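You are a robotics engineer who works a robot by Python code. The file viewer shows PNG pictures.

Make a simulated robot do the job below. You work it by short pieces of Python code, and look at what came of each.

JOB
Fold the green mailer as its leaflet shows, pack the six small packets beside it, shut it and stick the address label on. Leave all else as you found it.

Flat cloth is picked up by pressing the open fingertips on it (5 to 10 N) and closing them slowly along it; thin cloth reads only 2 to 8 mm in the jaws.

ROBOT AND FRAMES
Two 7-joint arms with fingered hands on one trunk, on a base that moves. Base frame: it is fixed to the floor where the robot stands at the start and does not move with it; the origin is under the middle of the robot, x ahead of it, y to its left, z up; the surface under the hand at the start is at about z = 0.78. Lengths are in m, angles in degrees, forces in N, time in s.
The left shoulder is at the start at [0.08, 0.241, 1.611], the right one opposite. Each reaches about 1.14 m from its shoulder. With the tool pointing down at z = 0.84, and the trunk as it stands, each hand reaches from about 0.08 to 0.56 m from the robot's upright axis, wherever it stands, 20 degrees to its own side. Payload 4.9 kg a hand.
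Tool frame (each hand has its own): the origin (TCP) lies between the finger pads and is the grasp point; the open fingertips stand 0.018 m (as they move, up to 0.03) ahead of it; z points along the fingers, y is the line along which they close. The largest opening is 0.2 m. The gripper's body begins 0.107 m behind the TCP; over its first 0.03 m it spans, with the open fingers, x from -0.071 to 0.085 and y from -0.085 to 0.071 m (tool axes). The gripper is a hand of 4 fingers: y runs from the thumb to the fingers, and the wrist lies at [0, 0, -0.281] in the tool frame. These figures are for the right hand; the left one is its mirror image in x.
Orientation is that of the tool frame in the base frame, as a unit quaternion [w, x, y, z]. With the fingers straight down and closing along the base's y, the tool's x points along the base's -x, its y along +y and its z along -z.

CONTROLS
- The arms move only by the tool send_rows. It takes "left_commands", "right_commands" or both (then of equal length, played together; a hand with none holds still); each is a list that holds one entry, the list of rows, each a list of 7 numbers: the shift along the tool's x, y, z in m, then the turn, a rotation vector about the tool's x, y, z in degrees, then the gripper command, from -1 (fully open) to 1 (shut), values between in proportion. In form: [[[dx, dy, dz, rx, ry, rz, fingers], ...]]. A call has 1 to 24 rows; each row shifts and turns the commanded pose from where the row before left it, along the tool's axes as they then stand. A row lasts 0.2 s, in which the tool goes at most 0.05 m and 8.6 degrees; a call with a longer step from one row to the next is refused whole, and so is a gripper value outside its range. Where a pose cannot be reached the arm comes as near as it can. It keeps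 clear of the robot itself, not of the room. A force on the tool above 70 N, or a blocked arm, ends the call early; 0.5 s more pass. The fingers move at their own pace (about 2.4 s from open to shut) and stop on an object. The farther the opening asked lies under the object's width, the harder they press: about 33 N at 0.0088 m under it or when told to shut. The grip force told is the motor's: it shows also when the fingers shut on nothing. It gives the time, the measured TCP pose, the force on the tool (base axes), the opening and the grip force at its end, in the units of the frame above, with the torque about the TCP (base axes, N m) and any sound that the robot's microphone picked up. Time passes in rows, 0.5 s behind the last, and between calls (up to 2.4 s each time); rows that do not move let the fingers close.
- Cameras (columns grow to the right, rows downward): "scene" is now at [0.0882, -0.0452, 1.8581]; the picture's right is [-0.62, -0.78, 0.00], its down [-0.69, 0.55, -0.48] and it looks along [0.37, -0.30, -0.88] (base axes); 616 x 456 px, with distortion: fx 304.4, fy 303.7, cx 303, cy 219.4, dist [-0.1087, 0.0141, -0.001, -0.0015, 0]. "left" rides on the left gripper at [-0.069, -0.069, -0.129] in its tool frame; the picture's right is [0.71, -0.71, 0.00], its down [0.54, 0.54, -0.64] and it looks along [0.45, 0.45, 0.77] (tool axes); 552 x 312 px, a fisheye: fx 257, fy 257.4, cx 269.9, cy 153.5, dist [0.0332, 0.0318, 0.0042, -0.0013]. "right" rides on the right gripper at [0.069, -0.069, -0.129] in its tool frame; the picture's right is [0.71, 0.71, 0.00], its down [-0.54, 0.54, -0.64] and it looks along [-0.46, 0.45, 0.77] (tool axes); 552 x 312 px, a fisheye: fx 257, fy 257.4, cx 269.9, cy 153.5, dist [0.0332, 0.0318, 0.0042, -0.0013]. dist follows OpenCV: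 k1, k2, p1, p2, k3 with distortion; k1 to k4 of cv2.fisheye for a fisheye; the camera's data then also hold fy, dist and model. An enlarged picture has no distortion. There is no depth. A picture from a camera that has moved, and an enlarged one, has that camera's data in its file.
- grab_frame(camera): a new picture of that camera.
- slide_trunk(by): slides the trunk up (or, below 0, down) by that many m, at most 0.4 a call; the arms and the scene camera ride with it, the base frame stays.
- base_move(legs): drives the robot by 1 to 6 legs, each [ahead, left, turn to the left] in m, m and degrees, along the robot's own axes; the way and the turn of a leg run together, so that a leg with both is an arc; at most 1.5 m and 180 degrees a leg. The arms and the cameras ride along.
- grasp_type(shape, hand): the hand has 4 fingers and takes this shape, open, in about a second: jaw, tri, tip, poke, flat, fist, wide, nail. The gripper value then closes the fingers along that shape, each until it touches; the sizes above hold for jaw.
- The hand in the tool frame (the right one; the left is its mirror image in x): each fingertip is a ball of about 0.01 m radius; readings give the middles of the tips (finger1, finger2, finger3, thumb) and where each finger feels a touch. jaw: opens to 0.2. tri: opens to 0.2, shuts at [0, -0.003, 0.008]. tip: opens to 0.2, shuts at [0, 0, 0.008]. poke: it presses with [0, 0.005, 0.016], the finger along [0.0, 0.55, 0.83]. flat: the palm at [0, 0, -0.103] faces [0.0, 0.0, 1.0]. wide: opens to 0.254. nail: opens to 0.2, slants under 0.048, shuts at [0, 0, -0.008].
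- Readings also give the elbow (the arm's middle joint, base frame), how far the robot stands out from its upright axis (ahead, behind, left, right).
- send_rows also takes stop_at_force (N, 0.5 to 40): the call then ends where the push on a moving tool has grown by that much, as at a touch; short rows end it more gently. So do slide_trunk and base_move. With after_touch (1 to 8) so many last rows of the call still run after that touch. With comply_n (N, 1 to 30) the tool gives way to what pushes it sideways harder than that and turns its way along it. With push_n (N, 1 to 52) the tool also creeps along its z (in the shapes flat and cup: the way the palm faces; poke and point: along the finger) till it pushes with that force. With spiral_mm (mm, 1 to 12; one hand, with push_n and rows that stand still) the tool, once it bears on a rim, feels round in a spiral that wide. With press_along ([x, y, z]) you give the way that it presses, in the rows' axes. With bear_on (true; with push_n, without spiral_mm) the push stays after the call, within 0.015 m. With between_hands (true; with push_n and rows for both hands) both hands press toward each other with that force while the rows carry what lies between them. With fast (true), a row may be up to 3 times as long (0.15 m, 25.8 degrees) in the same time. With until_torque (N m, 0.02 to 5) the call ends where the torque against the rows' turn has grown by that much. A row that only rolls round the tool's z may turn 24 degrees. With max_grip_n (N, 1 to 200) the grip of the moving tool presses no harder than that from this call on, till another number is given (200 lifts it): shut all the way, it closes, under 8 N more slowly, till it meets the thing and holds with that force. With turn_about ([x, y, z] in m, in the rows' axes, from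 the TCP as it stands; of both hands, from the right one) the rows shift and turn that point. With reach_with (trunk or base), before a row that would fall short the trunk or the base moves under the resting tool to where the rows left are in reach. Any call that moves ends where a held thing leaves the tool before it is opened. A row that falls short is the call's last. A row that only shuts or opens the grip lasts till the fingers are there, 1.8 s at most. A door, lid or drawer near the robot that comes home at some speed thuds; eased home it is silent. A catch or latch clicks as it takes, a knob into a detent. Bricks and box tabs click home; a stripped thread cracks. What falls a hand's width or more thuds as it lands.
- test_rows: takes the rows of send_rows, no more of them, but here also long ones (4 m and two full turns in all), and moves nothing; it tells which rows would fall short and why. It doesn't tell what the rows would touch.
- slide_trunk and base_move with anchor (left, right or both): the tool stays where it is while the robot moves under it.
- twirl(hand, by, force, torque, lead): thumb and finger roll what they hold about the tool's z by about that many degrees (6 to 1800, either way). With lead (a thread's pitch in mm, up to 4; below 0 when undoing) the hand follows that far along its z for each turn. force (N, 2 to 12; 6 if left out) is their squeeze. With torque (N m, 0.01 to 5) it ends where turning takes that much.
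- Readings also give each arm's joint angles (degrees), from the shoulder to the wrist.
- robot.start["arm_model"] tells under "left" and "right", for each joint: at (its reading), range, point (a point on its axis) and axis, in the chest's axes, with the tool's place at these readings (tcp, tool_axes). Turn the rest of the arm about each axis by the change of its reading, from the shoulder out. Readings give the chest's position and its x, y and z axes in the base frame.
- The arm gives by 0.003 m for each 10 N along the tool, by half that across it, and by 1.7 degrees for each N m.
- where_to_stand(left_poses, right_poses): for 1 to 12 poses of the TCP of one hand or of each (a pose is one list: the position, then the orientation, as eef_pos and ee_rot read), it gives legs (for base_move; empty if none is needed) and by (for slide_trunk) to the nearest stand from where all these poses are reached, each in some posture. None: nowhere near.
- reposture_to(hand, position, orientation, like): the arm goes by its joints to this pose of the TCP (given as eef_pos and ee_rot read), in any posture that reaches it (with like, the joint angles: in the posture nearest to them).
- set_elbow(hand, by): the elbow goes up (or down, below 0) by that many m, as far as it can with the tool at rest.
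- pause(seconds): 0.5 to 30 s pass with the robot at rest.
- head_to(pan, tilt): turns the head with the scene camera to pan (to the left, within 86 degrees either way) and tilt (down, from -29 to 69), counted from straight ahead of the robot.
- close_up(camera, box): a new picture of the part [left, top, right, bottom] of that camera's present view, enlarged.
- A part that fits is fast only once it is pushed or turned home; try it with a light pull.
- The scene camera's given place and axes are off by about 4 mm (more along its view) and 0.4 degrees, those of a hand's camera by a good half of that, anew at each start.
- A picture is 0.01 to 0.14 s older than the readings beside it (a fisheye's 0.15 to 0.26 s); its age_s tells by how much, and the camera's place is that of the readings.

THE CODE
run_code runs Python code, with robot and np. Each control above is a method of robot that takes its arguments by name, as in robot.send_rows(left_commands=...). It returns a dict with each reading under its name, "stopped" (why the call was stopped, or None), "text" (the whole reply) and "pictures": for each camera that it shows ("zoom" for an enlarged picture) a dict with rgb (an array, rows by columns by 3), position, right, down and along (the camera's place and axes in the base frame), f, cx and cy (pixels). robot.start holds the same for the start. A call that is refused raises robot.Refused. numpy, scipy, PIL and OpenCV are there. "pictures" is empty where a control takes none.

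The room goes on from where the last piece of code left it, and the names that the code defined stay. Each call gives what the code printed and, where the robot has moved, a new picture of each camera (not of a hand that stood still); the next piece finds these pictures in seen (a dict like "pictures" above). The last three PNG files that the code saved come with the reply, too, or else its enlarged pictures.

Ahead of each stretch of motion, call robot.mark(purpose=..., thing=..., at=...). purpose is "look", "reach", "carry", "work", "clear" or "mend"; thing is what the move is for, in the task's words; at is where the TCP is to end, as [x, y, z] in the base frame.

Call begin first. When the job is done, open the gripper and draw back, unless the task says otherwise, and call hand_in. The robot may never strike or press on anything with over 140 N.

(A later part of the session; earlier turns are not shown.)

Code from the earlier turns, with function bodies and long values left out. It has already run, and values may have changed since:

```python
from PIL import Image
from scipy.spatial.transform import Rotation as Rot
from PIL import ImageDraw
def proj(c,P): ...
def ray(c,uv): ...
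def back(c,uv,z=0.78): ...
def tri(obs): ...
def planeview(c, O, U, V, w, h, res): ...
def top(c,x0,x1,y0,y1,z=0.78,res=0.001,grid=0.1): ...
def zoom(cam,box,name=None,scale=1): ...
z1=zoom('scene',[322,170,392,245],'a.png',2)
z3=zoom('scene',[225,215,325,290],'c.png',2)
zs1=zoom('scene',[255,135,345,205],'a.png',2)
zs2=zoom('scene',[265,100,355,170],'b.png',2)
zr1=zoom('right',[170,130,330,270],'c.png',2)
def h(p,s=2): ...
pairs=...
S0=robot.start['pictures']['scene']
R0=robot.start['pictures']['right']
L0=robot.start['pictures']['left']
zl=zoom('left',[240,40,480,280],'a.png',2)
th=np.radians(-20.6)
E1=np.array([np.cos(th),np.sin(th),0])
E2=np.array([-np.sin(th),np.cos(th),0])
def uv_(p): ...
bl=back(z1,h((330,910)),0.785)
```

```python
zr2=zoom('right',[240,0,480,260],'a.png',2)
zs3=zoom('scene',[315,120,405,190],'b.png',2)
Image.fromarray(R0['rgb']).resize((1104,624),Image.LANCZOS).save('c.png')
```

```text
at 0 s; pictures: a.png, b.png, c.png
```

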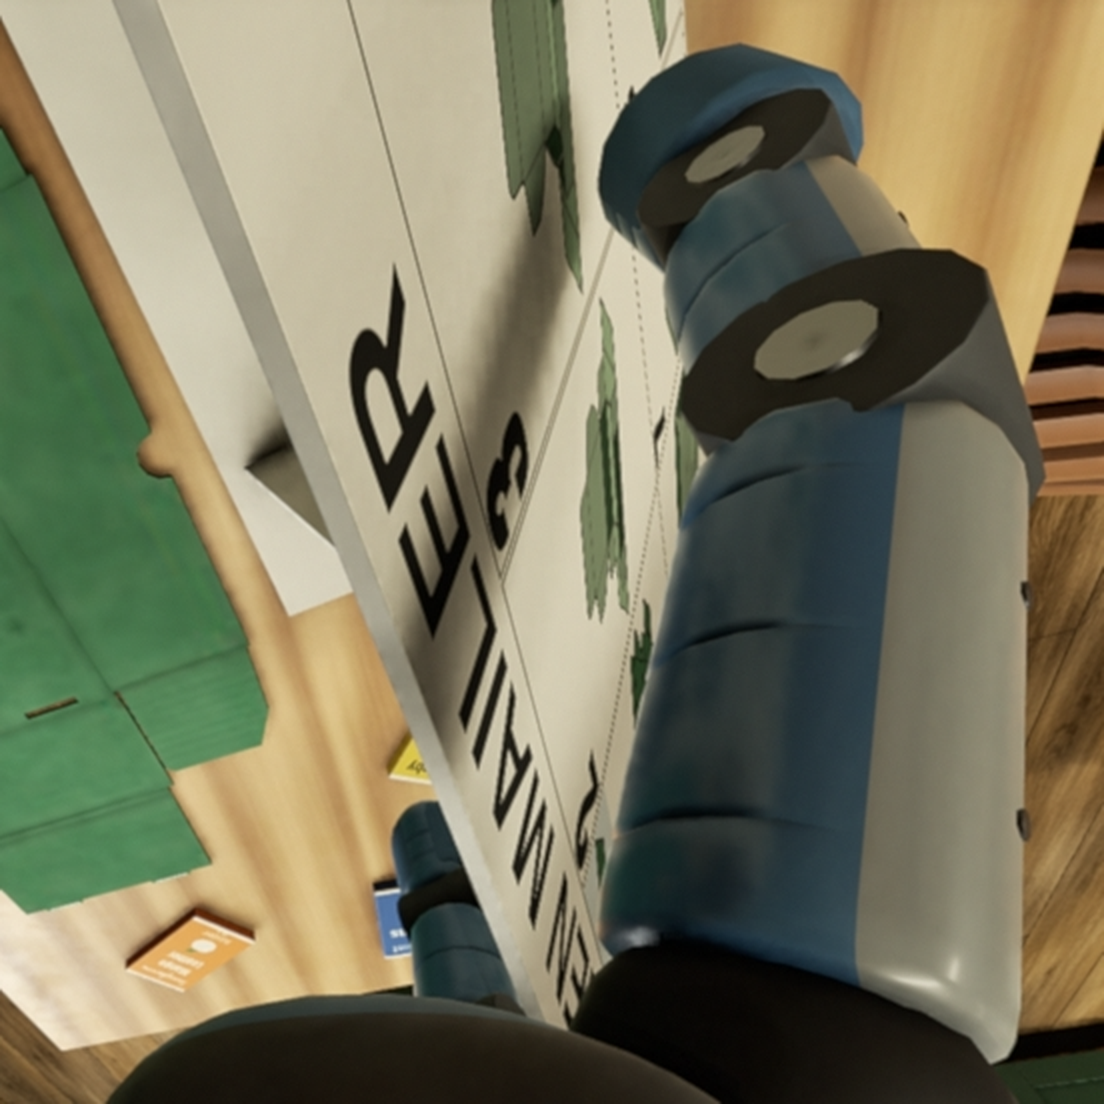

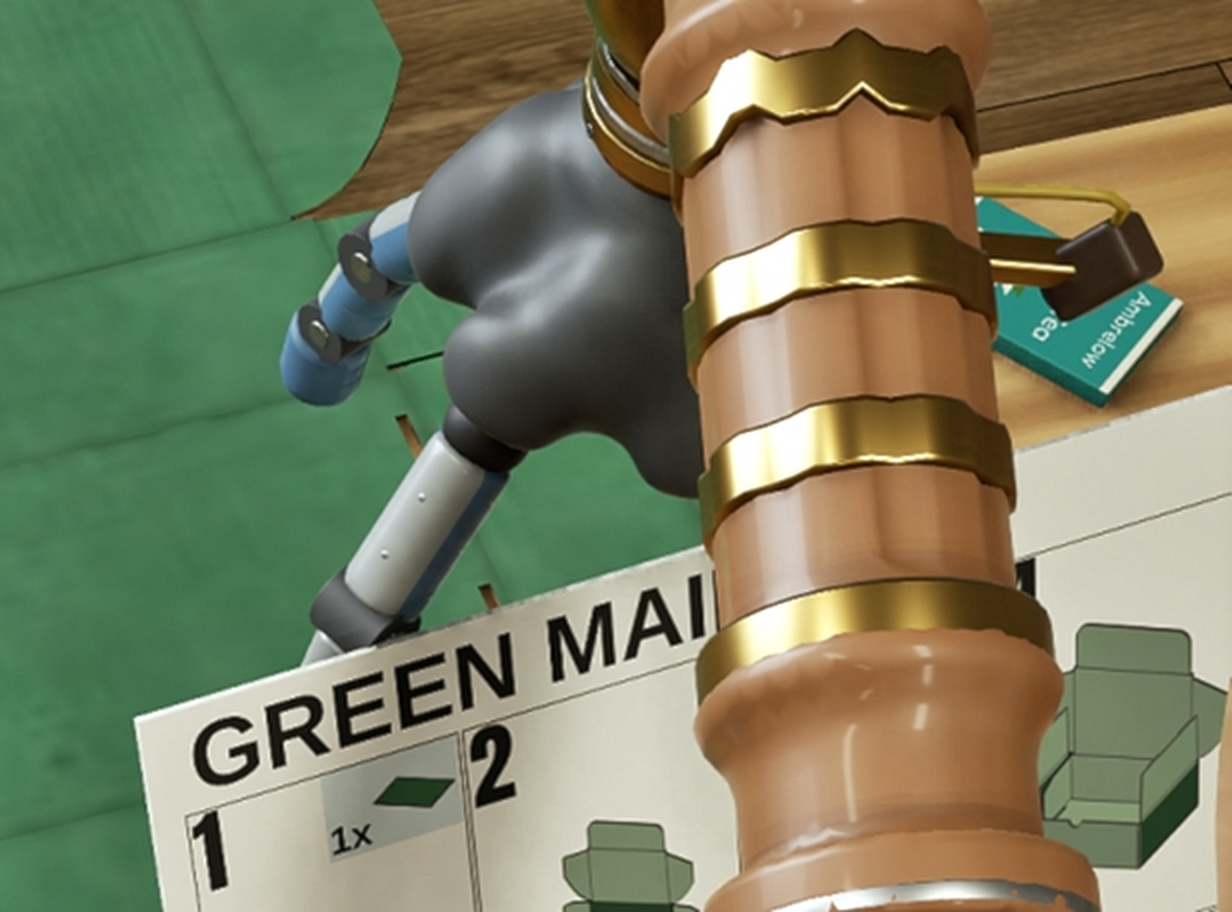

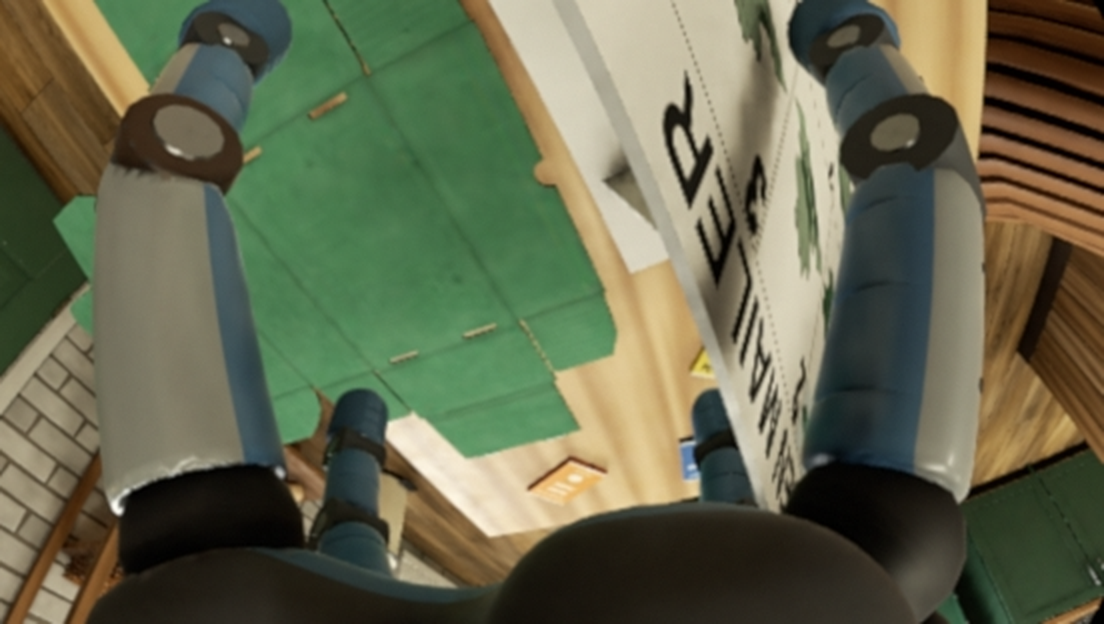

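```python
def plane_of(c,a,b):
    d=ray(c,[a,b]);n=np.cross(d[0],d[1]);n/=np.linalg.norm(n);return n,n@c['position']
def hit(c,p,pl):
    d=ray(c,p)[0];t=(pl[1]-pl[0]@c['position'])/(pl[0]@d);return c['position']+t*d
pr=plane_of(zr2,h((158,0)),h((545,985)))
prb=plane_of(zr2,h((112,0)),h((520,1000)))
for p in [(135,720),(700,548),(1228,388)]:
    print(uv_(hit(zs3,h(p),pr)),uv_(hit(zs3,h(p),prb)))
print('letter corner',uv_(tri([(zs3,h((697,655))),(zr2,h((523,700)))])[0]))
print(uv_(back(zr2,[h((290,613)),h((0,15)),h((248,467)),h((686,0))],0.785)))
def Rq(q): return Rot.from_quat([q[1],q[2],q[3],q[0]]).as_matrix()
s=robot.start
Rr=Rq(s['right_ee_rot'])
print(uv_(np.array(s['right_fingertips'])@Rr.T+s['right_eef_pos']))
```

```text
[[ 0.6452 -0.2543  1.0636]] [[ 0.6508 -0.2568  1.0555]]
[[ 0.6541 -0.416   1.0616]] [[ 0.6575 -0.4185  1.0568]]
[[ 0.6629 -0.5762  1.0592]] [[ 0.664  -0.5773  1.0577]]
letter corner [[ 0.6426 -0.4159  1.031 ]]
[[ 0.6911 -0.2567  0.785 ]
 [ 0.7028 -0.5168  0.785 ]
 [ 0.6836 -0.3398  0.785 ]
 [ 0.5061 -0.4316  0.785 ]]
[[ 0.5991 -0.4528  0.9747]
 [ 0.6626 -0.3131  0.9749]
 [ 0.8026 -0.3756  0.9735]
 [ 0.7399 -0.5183  0.9735]]
at 0 s; pictures: none, as the robot has not moved
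```

```python
def topuv(c,u0,u1,v0,v1,z=0.78,res=0.001,grid=0.1):
    im=planeview(c,u1*E1+v1*E2+[0,0,z],-E2,-E1,v1-v0,u1-u0,res)
    I=Image.fromarray(im);d=ImageDraw.Draw(I)
    if grid:
        for x in np.arange(np.ceil(u0/grid)*grid,u1,grid):
            d.line([(0,(u1-x)/res),(I.size[0],(u1-x)/res)],fill=(0,255,255),width=1);d.text((2,(u1-x)/res),'%.2f'%x,fill=(255,0,0))
        for y in np.arange(np.ceil(v0/grid)*grid,v1,grid):
            d.line([((v1-y)/res,0),((v1-y)/res,I.size[1])],fill=(0,255,255),width=1);d.text(((v1-y)/res+2,2),'%.2f'%y,fill=(255,0,0))
    return I
topuv(S0,-0.5,3.0,-3.0,1.8,z=0,res=0.004,grid=0.5).save('a.png')
topuv(L0,-2,1.5,-2,2,z=0,res=0.004,grid=0.5).save('b.png')
I=Image.fromarray(zl['rgb']).resize((1104,1104));d=ImageDraw.Draw(I)
a=np.linspace(0,2*np.pi,80)
for z,r_,col in [(0.05,0.3,'red'),(0.2,0.3,'red'),(0.5,0.2,'yellow'),(0.78,0.15,'cyan'),(0.78,0.2,'blue'),(0.95,0.15,'white')]:
    p=proj(zl,np.stack([r_*np.cos(a),r_*np.sin(a)+0.005,z+0*a],1))*2
    d.line([tuple(q) for q in p],fill=col,width=2)
I.save('c.png')
```

```text
at 0 s; pictures: a.png, b.png, c.png
```

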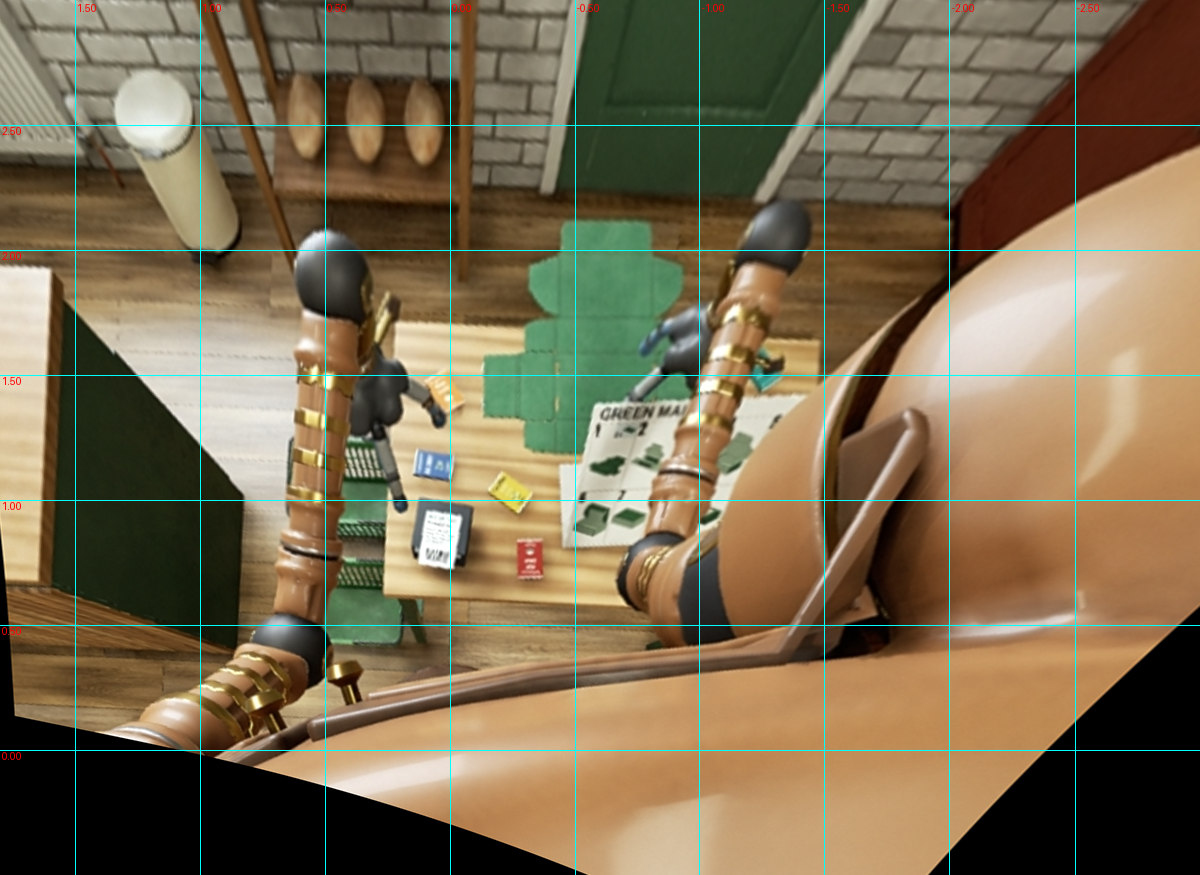

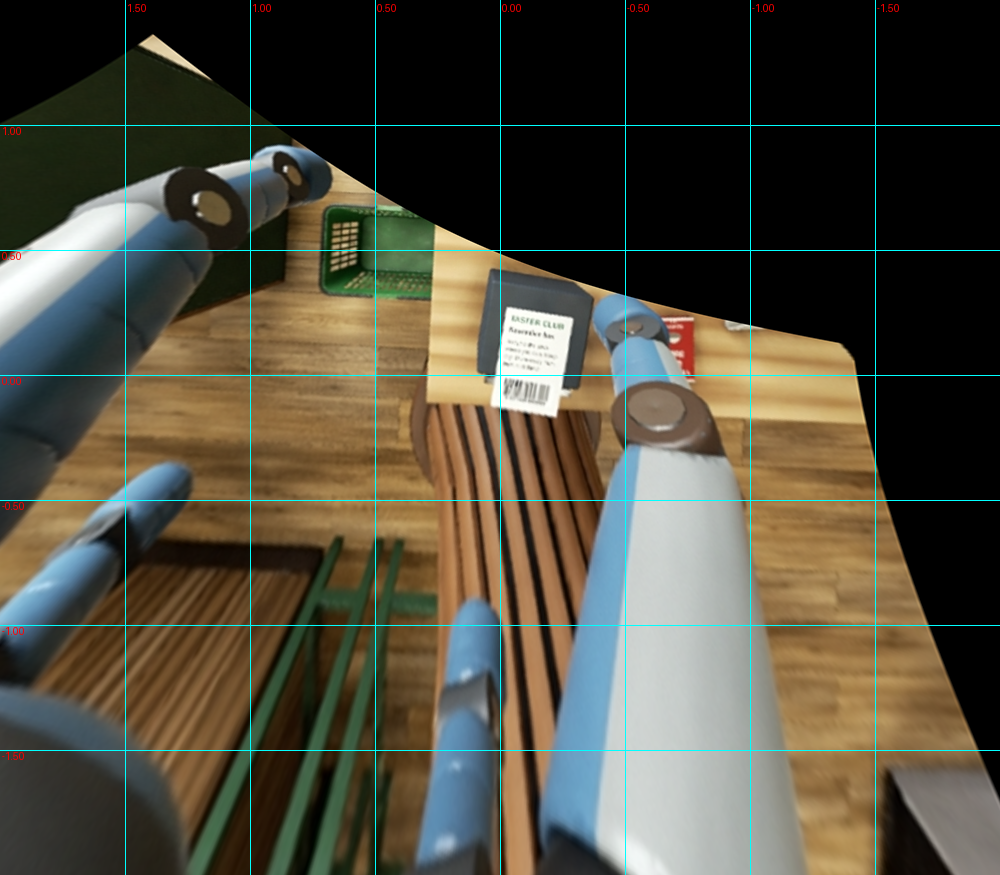

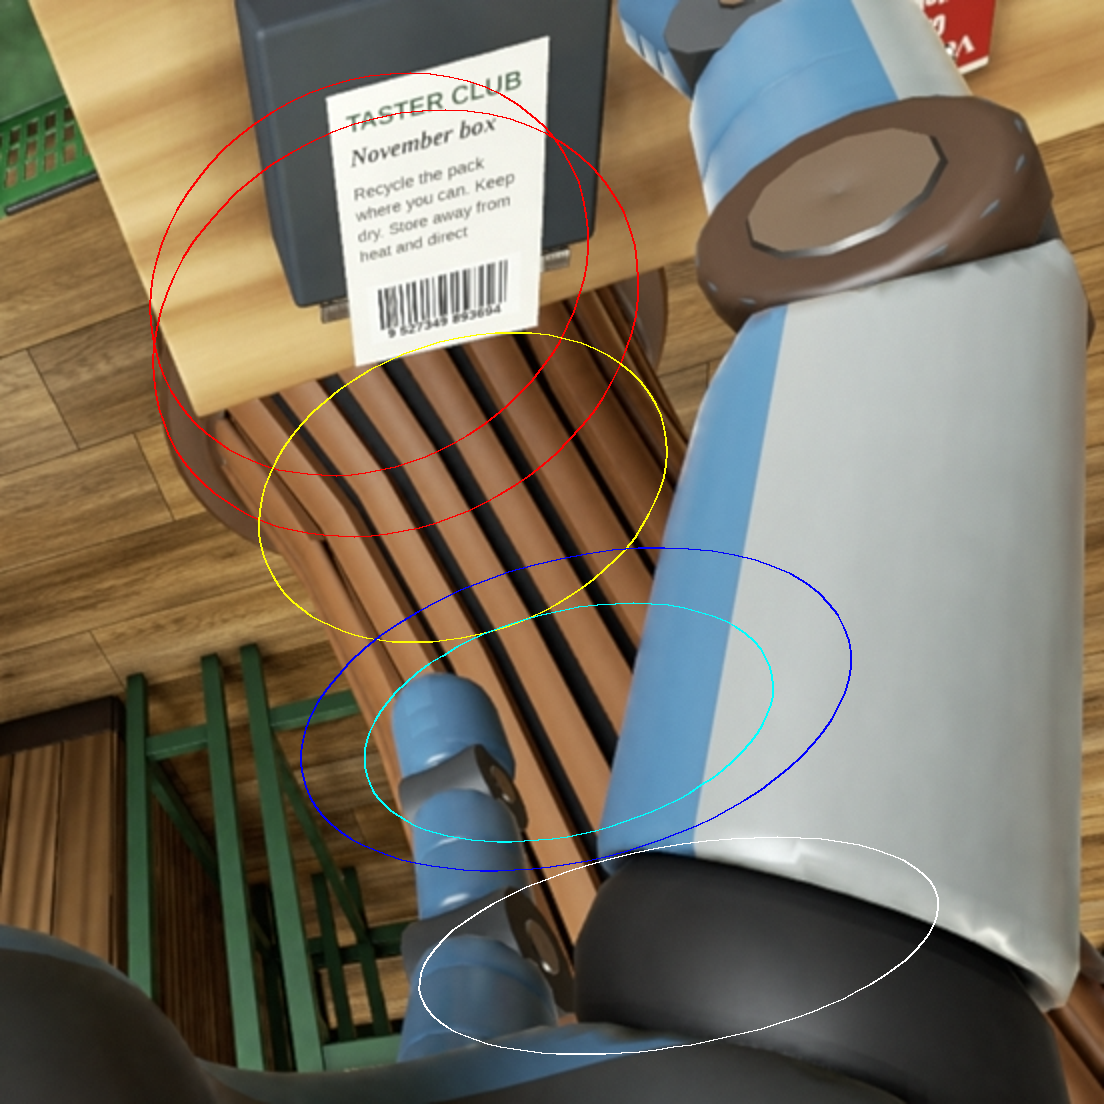

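```python
from scipy.optimize import least_squares
from scipy.spatial.transform import Slerp
AM=robot.start['arm_model']
ST=dict(robot.start)
def upd(r):
    for k,v in r.items():
        if k not in('pictures','text'): ST[k]=v
    return r
def fk(hand,q):
    m=AM[hand];R=np.eye(3);t=np.zeros(3);pts=[]
    for i in range(7):
        p=np.array(m['point'][i]);a=np.array(m['axis'][i]);a=a/np.linalg.norm(a)
        pts.append(R@p+t)
        Ri=Rot.from_rotvec(a*np.radians(q[i]-m['at'][i])).as_matrix()
        t=R@(p-Ri@p)+t;R=R@Ri
    return R@np.array(m['tcp'])+t,R@np.array(m['tool_axes']).T,np.array(pts)
def chest_at(x,y,hd,z):
    R=Rot.from_euler('z',hd,degrees=True).as_matrix();return np.array([x,y,z]),R
def ik(hand,p,R,chest,q0,w=0.002):
    cp,cR=chest;pl=cR.T@(np.array(p)-cp);Rl=cR.T@R;rg=np.array(AM[hand]['range'])
    q0=np.clip(q0,rg[:,0]+1,rg[:,1]-1)
    def f(q):
        a,b,_=fk(hand,q);return np.r_[(a-pl)*100,Rot.from_matrix(b.T@Rl).as_rotvec()*30,(q-q0)*w]
    s=least_squares(f,q0,bounds=(rg[:,0],rg[:,1]),max_nfev=60)
    a,b,pts=fk(hand,s.x)
    return s.x,np.linalg.norm(a-pl),np.degrees(Rot.from_matrix(b.T@Rl).magnitude()),pts@cR.T+cp
def pose(hand): return np.array(ST[hand+'_eef_pos']),Rq(ST[hand+'_ee_rot'])
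def quat(R):
    q=Rot.from_matrix(R).as_quat();return [float(q[3]),float(q[0]),float(q[1]),float(q[2])]
def RZ(d): return Rot.from_euler('z',d,degrees=True).as_matrix()
def RA(ax,d): ax=np.array(ax,float);return Rot.from_rotvec(ax/np.linalg.norm(ax)*np.radians(d)).as_matrix()
def frame(z,y):
    z=np.array(z,float);z/=np.linalg.norm(z);y=np.array(y,float);y=y-z*(y@z);y/=np.linalg.norm(y);return np.stack([np.cross(y,z),y,z],1)
DOWN=frame([0,0,-1],[0,1,0])
for hand in('left','right'):
    p,R,pts=fk(hand,AM[hand]['at']);print(hand,p,R,np.linalg.norm(pts[3]-pts[1]),np.linalg.norm(pts[5]-pts[3]))
    p,R,pts=fk(hand,[0,0,0,90,0,-90,0]);print(p,R,pts[3],pts[5])
# finger joints from the right camera
pR,RR=pose('right')
def tool_hit(c,p,uv,n,d,Rt):
    pl=(Rt@np.array(n,float),d+(Rt@np.array(n,float))@p);return Rt.T@(hit(c,uv,pl)-p)
for nm,px in [('DIP',(856,36)),('PIP',(897,131))]:
    print(nm,[tool_hit(R0,pR,h(px),[0,1,0],d,RR) for d in(-0.010,-0.012)])
for nm,px in [('prox top',(890,480)),('prox in',(808,460)),('prox out',(968,490))]:
    print(nm,tool_hit(R0,pR,h(px),[0,1,0],0,RR))
robot.mark(purpose='look',thing='the way round the table',at=list(ST['right_eef_pos']))
r=upd(robot.head_to(pan=-80,tilt=42));print(r['pictures'].keys())
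```

```text
left [ 0.5735 -0.0852 -0.5385] [[-1.     -0.0001  0.0059]
 [-0.0001  1.     -0.0038]
 [-0.0059 -0.0038 -1.    ]] 0.44914061272612615 0.414890443370295
[ 0.5312  0.243  -0.7679] [[ 0.      1.      0.0035]
 [ 1.      0.     -0.0024]
 [-0.0024  0.0035 -1.    ]] [ 0.1173  0.2438 -0.4473] [ 0.5303  0.2437 -0.4872]
right [ 0.5025 -0.6297 -0.6223] [[-1.      0.0001  0.0061]
 [ 0.0001  1.     -0.0039]
 [-0.0061 -0.0039 -1.    ]] 0.4491102871233301 0.41489922872909757
[ 0.5312 -0.239  -0.7667] [[ 0.0002  1.      0.0035]
 [ 1.     -0.0001 -0.0024]
 [-0.0024  0.0035 -1.    ]] [ 0.1173 -0.2382 -0.4461] [ 0.5302 -0.2383 -0.486 ]
DIP [array([ 0.1089, -0.01  , -0.0218]), array([ 0.1076, -0.012 , -0.0256])]
PIP [array([ 0.0953, -0.01  , -0.0566]), array([ 0.0944, -0.012 , -0.0591])]
prox top [ 0.065   0.     -0.1011]
prox in [ 0.0559  0.     -0.0929]
prox out [ 0.0729  0.     -0.1069]
dict_keys([])
at 1 s; pictures: scene
```

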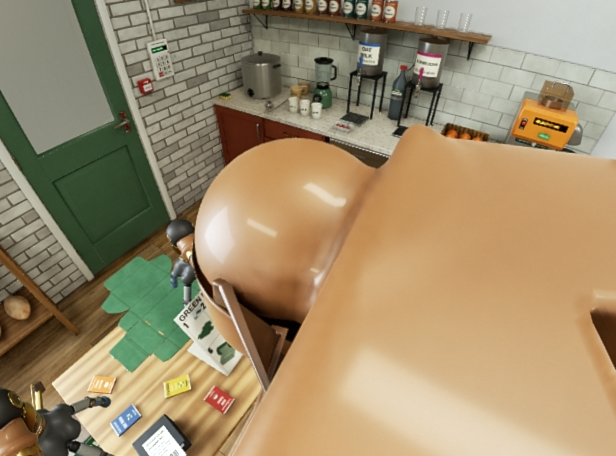

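```python
G={'left':-1.0,'right':-1.0}
def mkrows(hand,pts,start=None):
    p,R=start if start is not None else pose(hand);rows=[]
    for (p2,R2,g) in pts:
        d=R.T@(np.array(p2)-p);w=np.degrees(Rot.from_matrix(R.T@R2).as_rotvec())
        rows.append([float(x) for x in (*d,*w,g)]);p,R=np.array(p2),R2
    return rows
def plan(left=None,right=None,step=0.045,ang=8.0):
    # waypoints: (p,R[,g[,step]]); None keeps
    W={k:v for k,v in(('left',left),('right',right)) if v is not None}
    n=len(next(iter(W.values())));cur={k:(*pose(k),G[k]) for k in W};out={k:[] for k in W}
    for i in range(n):
        m=1;tg={}
        for k in W:
            w=W[k][i] if W[k][i] is not None else (None,None)
            p=np.array(w[0],float) if w[0] is not None else cur[k][0];R=w[1] if w[1] is not None else cur[k][1]
            g=w[2] if len(w)>2 and w[2] is not None else cur[k][2];s=w[3] if len(w)>3 else step
            tg[k]=(p,R,g)
            m=max(m,int(np.ceil(np.linalg.norm(p-cur[k][0])/s-1e-6)),int(np.ceil(np.degrees(Rot.from_matrix(cur[k][1].T@R).magnitude())/ang-1e-6)))
        for k in W:
            p0,R0_,g0=cur[k];p,R,g=tg[k];rv=Rot.from_matrix(R0_.T@R).as_rotvec()
            for j in range(1,m+1): out[k].append((p0+(p-p0)*j/m,R0_@Rot.from_rotvec(rv*j/m).as_matrix(),g))
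            cur[k]=tg[k]
    return out
def show(r=None,hands=('left','right')):
    if r is not None and r.get('stopped'): print('STOPPED:',r['stopped'])
    for k in hands:
        print(k,'p',np.array(ST[k+'_eef_pos']),'F',ST[k+'_force'],'T',ST[k+'_wrist_torque'],'w',ST[k+'_gripper_width'],ST[k+'_grasp_force'],'q',ST[k+'_joint angles'],'el',ST[k+'_elbow'])
    if r is not None:
        for l in r['text'].split('\n'):
            if any(w in l.lower() for w in('sound','touch','click','heard','short','thud')): print('  >',l)
def test(out):
    rows={k:mkrows(k,v) for k,v in out.items()};n=len(next(iter(rows.values())))
    if n>24:
        idx=np.unique(np.round(np.linspace(0,n-1,24)).astype(int));rows={k:mkrows(k,[v[i] for i in idx]) for k,v in out.items()}
    r=robot.test_rows(**{k+'_commands':[v] for k,v in rows.items()});print(n,'rows:',r['text'][:900]);return r
LAST={}
def run(out,**kw):
    rows={k:mkrows(k,v) for k,v in out.items()};n=len(next(iter(rows.values())))
    nc=int(np.ceil(n/24));b=np.round(np.linspace(0,n,nc+1)).astype(int)
    for i in range(nc):
        r=upd(robot.send_rows(**{k+'_commands':[v[b[i]:b[i+1]]] for k,v in rows.items()},**kw));LAST['r']=r
        for k in out: G[k]=out[k][b[i+1]-1][2]
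        if r['stopped']: break
    for k in out:
        p,R=pose(k);print(k,'err mm',np.round((p-out[k][-1][0])*1000,1),'deg',round(np.degrees(Rot.from_matrix(R.T@out[k][-1][1]).magnitude()),2))
    show(r,tuple(out));return r
pR,RR=pose('right');pL,RL=pose('left')
Rt_r=RA([0,1,0],-25)@DOWN
Rt_l=RA([0,1,0],-25)@RZ(-90)@DOWN
out=plan(right=[(pR+E1*0.034+[0,0,0.115],RR,-1,0.02),([0.50,-0.58,1.15],RA([0,1,0],-10)@DOWN),([0.42,-0.36,1.13],Rt_r)],
         left=[([0.55,0.06,1.07],RA([0,1,0],-8)@RZ(-40)@DOWN),([0.51,0.16,1.08],RA([0,1,0],-14)@RZ(-55)@DOWN),([0.42,0.36,1.13],Rt_l)])
r=test(out);print(r.keys())
```

```text
15 rows: every row is in reach
left fingertips at the last pose, as now bent (base frame): [[0.422, 0.25, 1.122], [0.521, 0.361, 1.168], [0.421, 0.47, 1.121], [0.322, 0.36, 1.075]]
right fingertips at the last pose, as now bent (base frame): [[0.323, -0.358, 1.075], [0.422, -0.249, 1.121], [0.52, -0.357, 1.168], [0.422, -0.468, 1.122]]
dict_keys(['stopped', 'text', 'every row is in reach', 'left fingertips at the last pose, as now bent (base frame)', 'right fingertips at the last pose, as now bent (base frame)', 'pictures'])
at 1 s; pictures: scene
```

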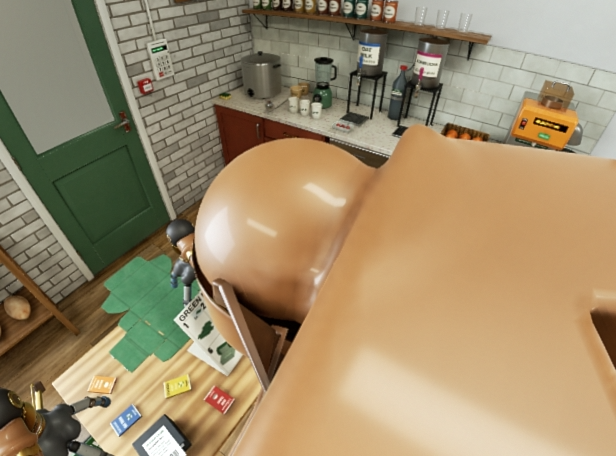

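```python
robot.mark(purpose='clear',thing='leaflet',at=[0.42,-0.36,1.15])
out=plan(right=[(pR+E1*0.034+[0,0,0.115],RR,-1,0.02),([0.50,-0.58,1.155],RA([0,1,0],-10)@DOWN),([0.42,-0.36,1.15],Rt_r)],
         left=[([0.55,0.06,1.07],RA([0,1,0],-8)@RZ(-40)@DOWN),([0.51,0.16,1.09],RA([0,1,0],-14)@RZ(-55)@DOWN),([0.42,0.36,1.15],Rt_l)])
r=run(out);print(r['text'])
```

```text
left err mm [ 2.7 -9.5 -6.3] deg 1.82
right err mm [ 0.8 -4.4 -3.6] deg 0.48
left p [0.4227 0.3505 1.1437] F [0.2, -0.1, -0.7] T [-0.01, 0.01, -0.02] w 0.1996 0.1 q [30.9, -17.5, -3.3, 146.7, 11.0, -107.1, -20.9] el [0.0002, 0.1911, 1.1708]
right p [ 0.4208 -0.3644  1.1464] F [-0.1, 0.4, -0.8] T [0.02, 0.01, -0.03] w 0.2002 0.1 q [97.3, 80.4, -128.8, 146.9, 29.0, -66.3, -26.3] el [0.0574, -0.6814, 1.51]
  > left hand out of reach, approached as far as the arm can: row 15 (row 15: joint 4 at its end (1 is at the shoulder); short by 0.01 m and 2.0 degrees)
  > right hand out of reach, approached as far as the arm can: row 15 (row 15: joint 4 at its end (1 is at the shoulder); short by 0.007 m and 0.0 degrees)
time_s: 9.9
left_eef_pos: [0.4227, 0.3505, 1.1437]
left_ee_rot: [0.152, 0.681, 0.701, 0.146]
left_force: [0.2, -0.1, -0.7]
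left_wrist_torque: [-0.01, 0.01, -0.02]
left_gripper_width: 0.1996
left_grasp_force: 0.1
left_shape: jaw
left_fingertips: [[-0.1104, 0.0002, 0.0081], [0.0002, 0.1102, 0.0083], [0.11, -0.0005, 0.0086], [0.0, -0.1098, 0.0082]]
left_joint angles: [30.9, -17.5, -3.3, 146.7, 11.0, -107.1, -20.9]
left_elbow: [0.0002, 0.1911, 1.1708]
left hand out of reach, approached as far as the arm can: row 15 (row 15: joint 4 at its end (1 is at the shoulder); short by 0.01 m and 2.0 degrees)
right_eef_pos: [0.4208, -0.3644, 1.1464]
right_ee_rot: [0.213, -0.002, 0.977, -0.001]
right_force: [-0.1, 0.4, -0.8]
right_wrist_torque: [0.02, 0.01, -0.03]
right_gripper_width: 0.2002
right_grasp_force: 0.1
right_shape: jaw
right_fingertips: [[0.1089, -0.0002, 0.0077], [0.0003, 0.1083, 0.0077], [-0.1087, 0.0005, 0.0085], [0.0001, -0.111, 0.0083]]
right_joint angles: [97.3, 80.4, -128.8, 146.9, 29.0, -66.3, -26.3]
right_elbow: [0.0574, -0.6814, 1.51]
right hand out of reach, approached as far as the arm can: row 15 (row 15: joint 4 at its end (1 is at the shoulder); short by 0.007 m and 0.0 degrees)
left joints allow a turn about the tool's z of: [220.0, -240.0]
right joints allow a turn about the tool's z of: [210.0, -190.0]
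trunk travel left (down, up): [-0.628, 0.212]
robot x, y, heading: [-0.0003, 0.0057, 0.0]
stands out: [0.539, 0.3, 0.473, 0.766]
chest position: [0.0016, -0.0019, 1.6086]
chest axes: [[1.0, 0.0001, -0.0013], [-0.0001, 1.0, 0.0013], [0.0013, -0.0013, 1.0]]
head pan, tilt: [-80.0, 41.9]
at 10 s; pictures: scene, right, left
```

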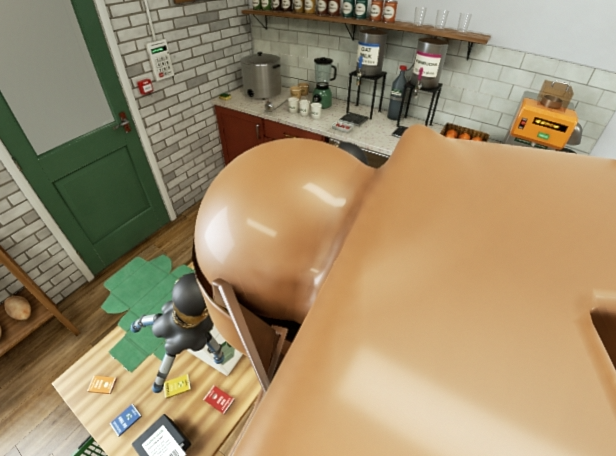

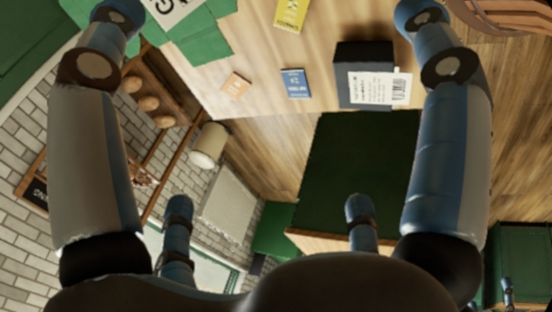

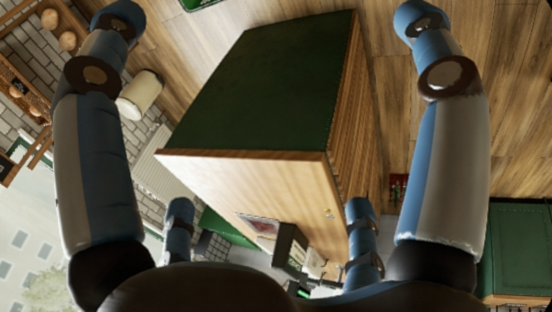

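```python
def leg_to(cur,tgt):
    x,y,hd=cur;X,Y,H=tgt;t=np.radians(H-hd);d=RZ(-hd)[:2,:2]@np.array([X-x,Y-y])
    V=np.eye(2) if abs(t)<1e-6 else np.array([[np.sin(t),-(1-np.cos(t))],[1-np.cos(t),np.sin(t)]])/t
    a=np.linalg.solve(V,d);return [float(a[0]),float(a[1]),float(H-hd)]
def stand(u,v,hrel): p=u*E1+v*E2;return [p[0],p[1],hrel-20.6]
cur=ST['robot x, y, heading'];tg=stand(-0.06,-0.58,-22)
leg=leg_to(cur,tg);print(leg)
robot.mark(purpose='reach',thing='green mailer (round the table, past the leaflet)',at=[0.66,-0.65,1.15])
r=upd(robot.base_move(legs=[leg]));print(r['stopped'],r['robot x, y, heading'],tg)
r=upd(robot.head_to(pan=0,tilt=52))
```

```text
[-0.05174324936337553, -0.5996074214066502, -42.6]
None [-0.2552, -0.5245, -42.1] [np.float64(-0.2602317282190655), np.float64(-0.5218040318243223), -42.6]
at 16 s; pictures: scene, right, left
```

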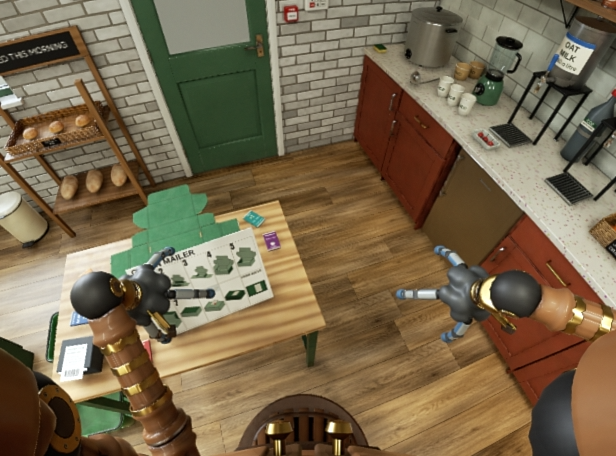

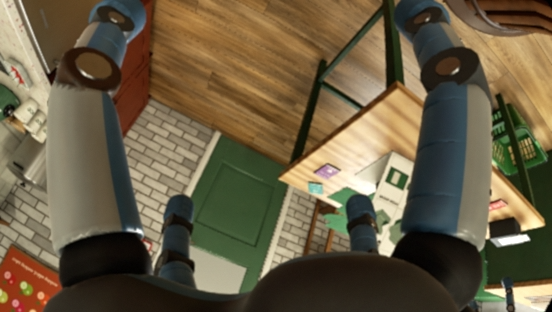

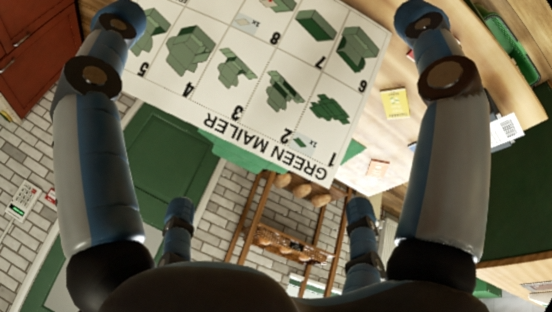

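```python
S1,R1,L1=seen['scene'],seen['right'],seen['left']
za=zoom('left',[130,0,270,130]);zb=zoom('left',[240,0,390,160]);zc=zoom('scene',[190,215,290,315],'b.png',2)
A=Image.fromarray(za['rgb']).rotate(180).resize((800,800),Image.LANCZOS);B=Image.fromarray(zb['rgb']).rotate(180).resize((800,800),Image.LANCZOS)
I=Image.new('RGB',(1600,800));I.paste(B,(0,0));I.paste(A,(800,0));I.save('a.png')
topuv(S1,-0.3,2.6,-2.6,0.6,z=0,res=0.004,grid=0.5).save('c.png')
print(uv_(back(S1,[(325,324),(279,201),(67,254),(254,219),(271,241)],0.785)))
```

```text
[[ 0.3567 -0.8259  0.785 ]
 [ 0.9763 -0.8599  0.785 ]
 [ 1.0289  0.1164  0.785 ]
 [ 0.9145 -0.7198  0.785 ]
 [ 0.7719 -0.7553  0.785 ]]
at 16 s; pictures: b.png, a.png, c.png
```

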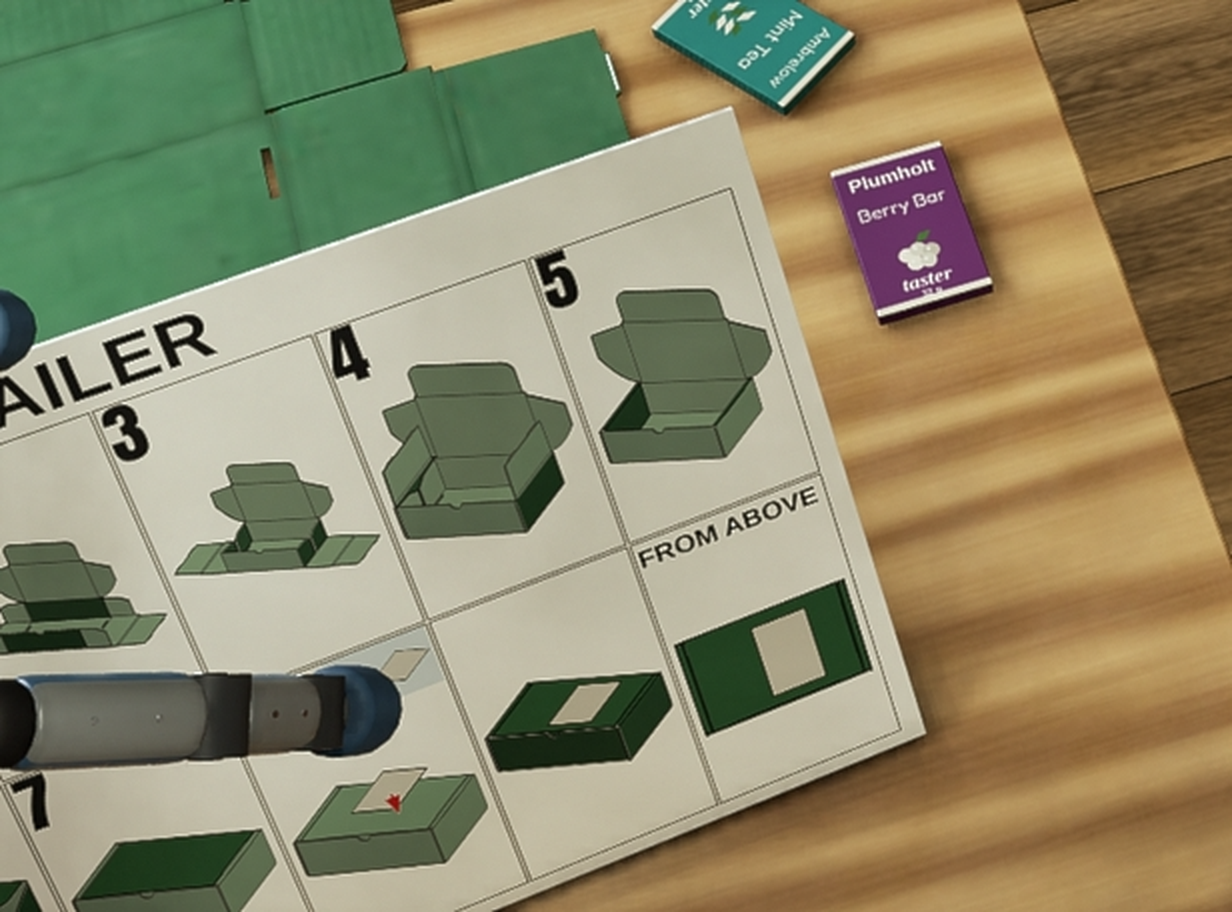

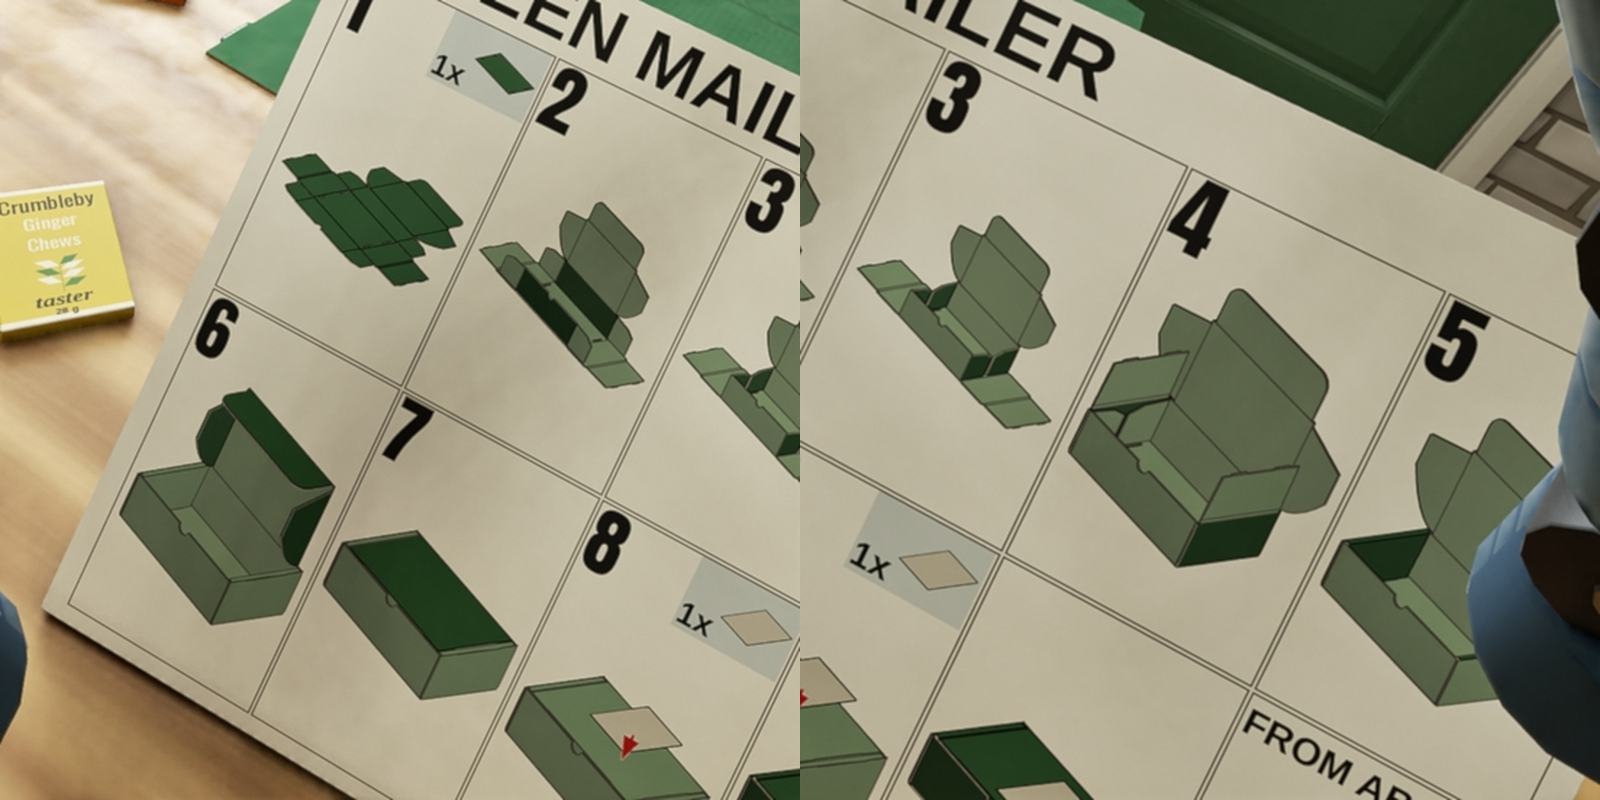

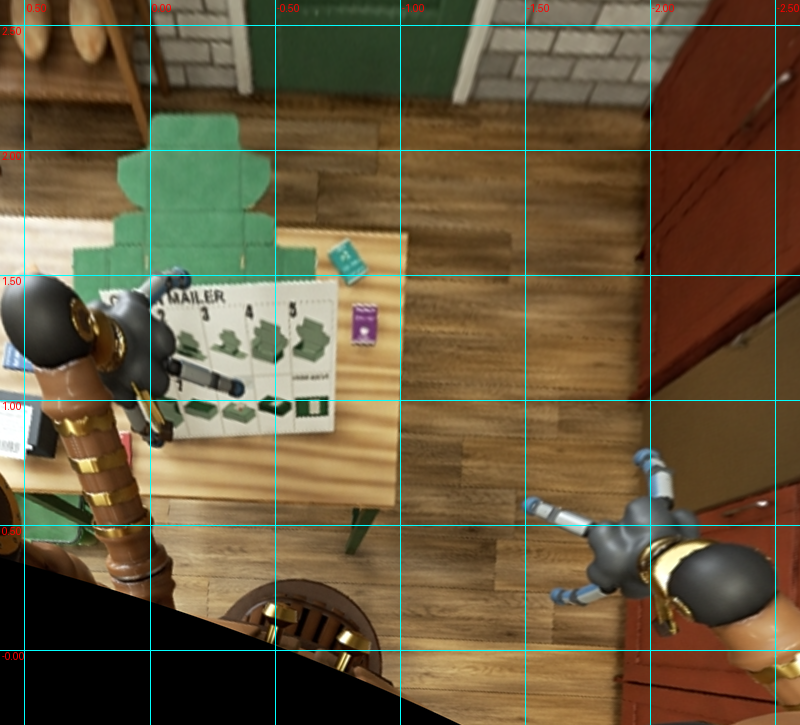

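```python
zd=zoom('scene',[220,268,280,308])
bl=0.509*E1-0.265*E2+[0,0,0.785];
tr_=hit(zc,h((731,108)),(np.array([0,0,1.]),1.06));br_=back(zc,h((926,734)),0.785)[0];print(uv_(tr_),uv_(br_))
U=(br_-bl);U/=np.linalg.norm(U);V=(br_-tr_);V-=U*(V@U);V/=np.linalg.norm(V)
Image.fromarray(planeview(zd,br_-U*0.2-V*0.17,U,V,0.21,0.17,0.0002)).save('a.png')
lab={}
for k,a,b in [('TL',(301,408),(326,97)),('TR',(557,374),(549,37)),('BR',(595,742),(537,326)),('BL',(327,780),(356,365))]:
    p,e=tri([(z3,h(a)),(zl,h(b))]);lab[k]=p;print(k,p,uv_(p),e,back(zl,h(b),p[2]))
print(np.linalg.norm(lab['TL']-lab['TR']),np.linalg.norm(lab['TL']-lab['BL']))
zl2=zoom('left',[440,80,552,170],'b.png',1.5)
zr3=zoom('right',[470,190,552,260],'c.png',1.5)
```

```text
[[ 0.6637 -0.6779  1.06  ]] [[ 0.5237 -0.6866  0.785 ]]
TL [ 0.5367 -0.1521  0.8652] [[0.5559 0.0464 0.8652]] [np.float64(0.0021), np.float64(0.0021)] [[ 0.5371 -0.15    0.8652]]
TR [ 0.4987 -0.2171  0.8641] [[ 0.5432 -0.0278  0.8641]] [np.float64(0.0027), np.float64(0.0027)] [[ 0.499  -0.2144  0.8641]]
BR [ 0.4011 -0.1608  0.8624] [[ 0.432  -0.0094  0.8624]] [np.float64(0.0024), np.float64(0.0024)] [[ 0.4015 -0.1584  0.8624]]
BL [ 0.4391 -0.096   0.8624] [[0.4448 0.0646 0.8624]] [np.float64(0.0019), np.float64(0.0019)] [[ 0.4395 -0.0942  0.8624]]
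0.07527107492815367 0.11259090107894787
at 16 s; pictures: a.png, b.png, c.png
```

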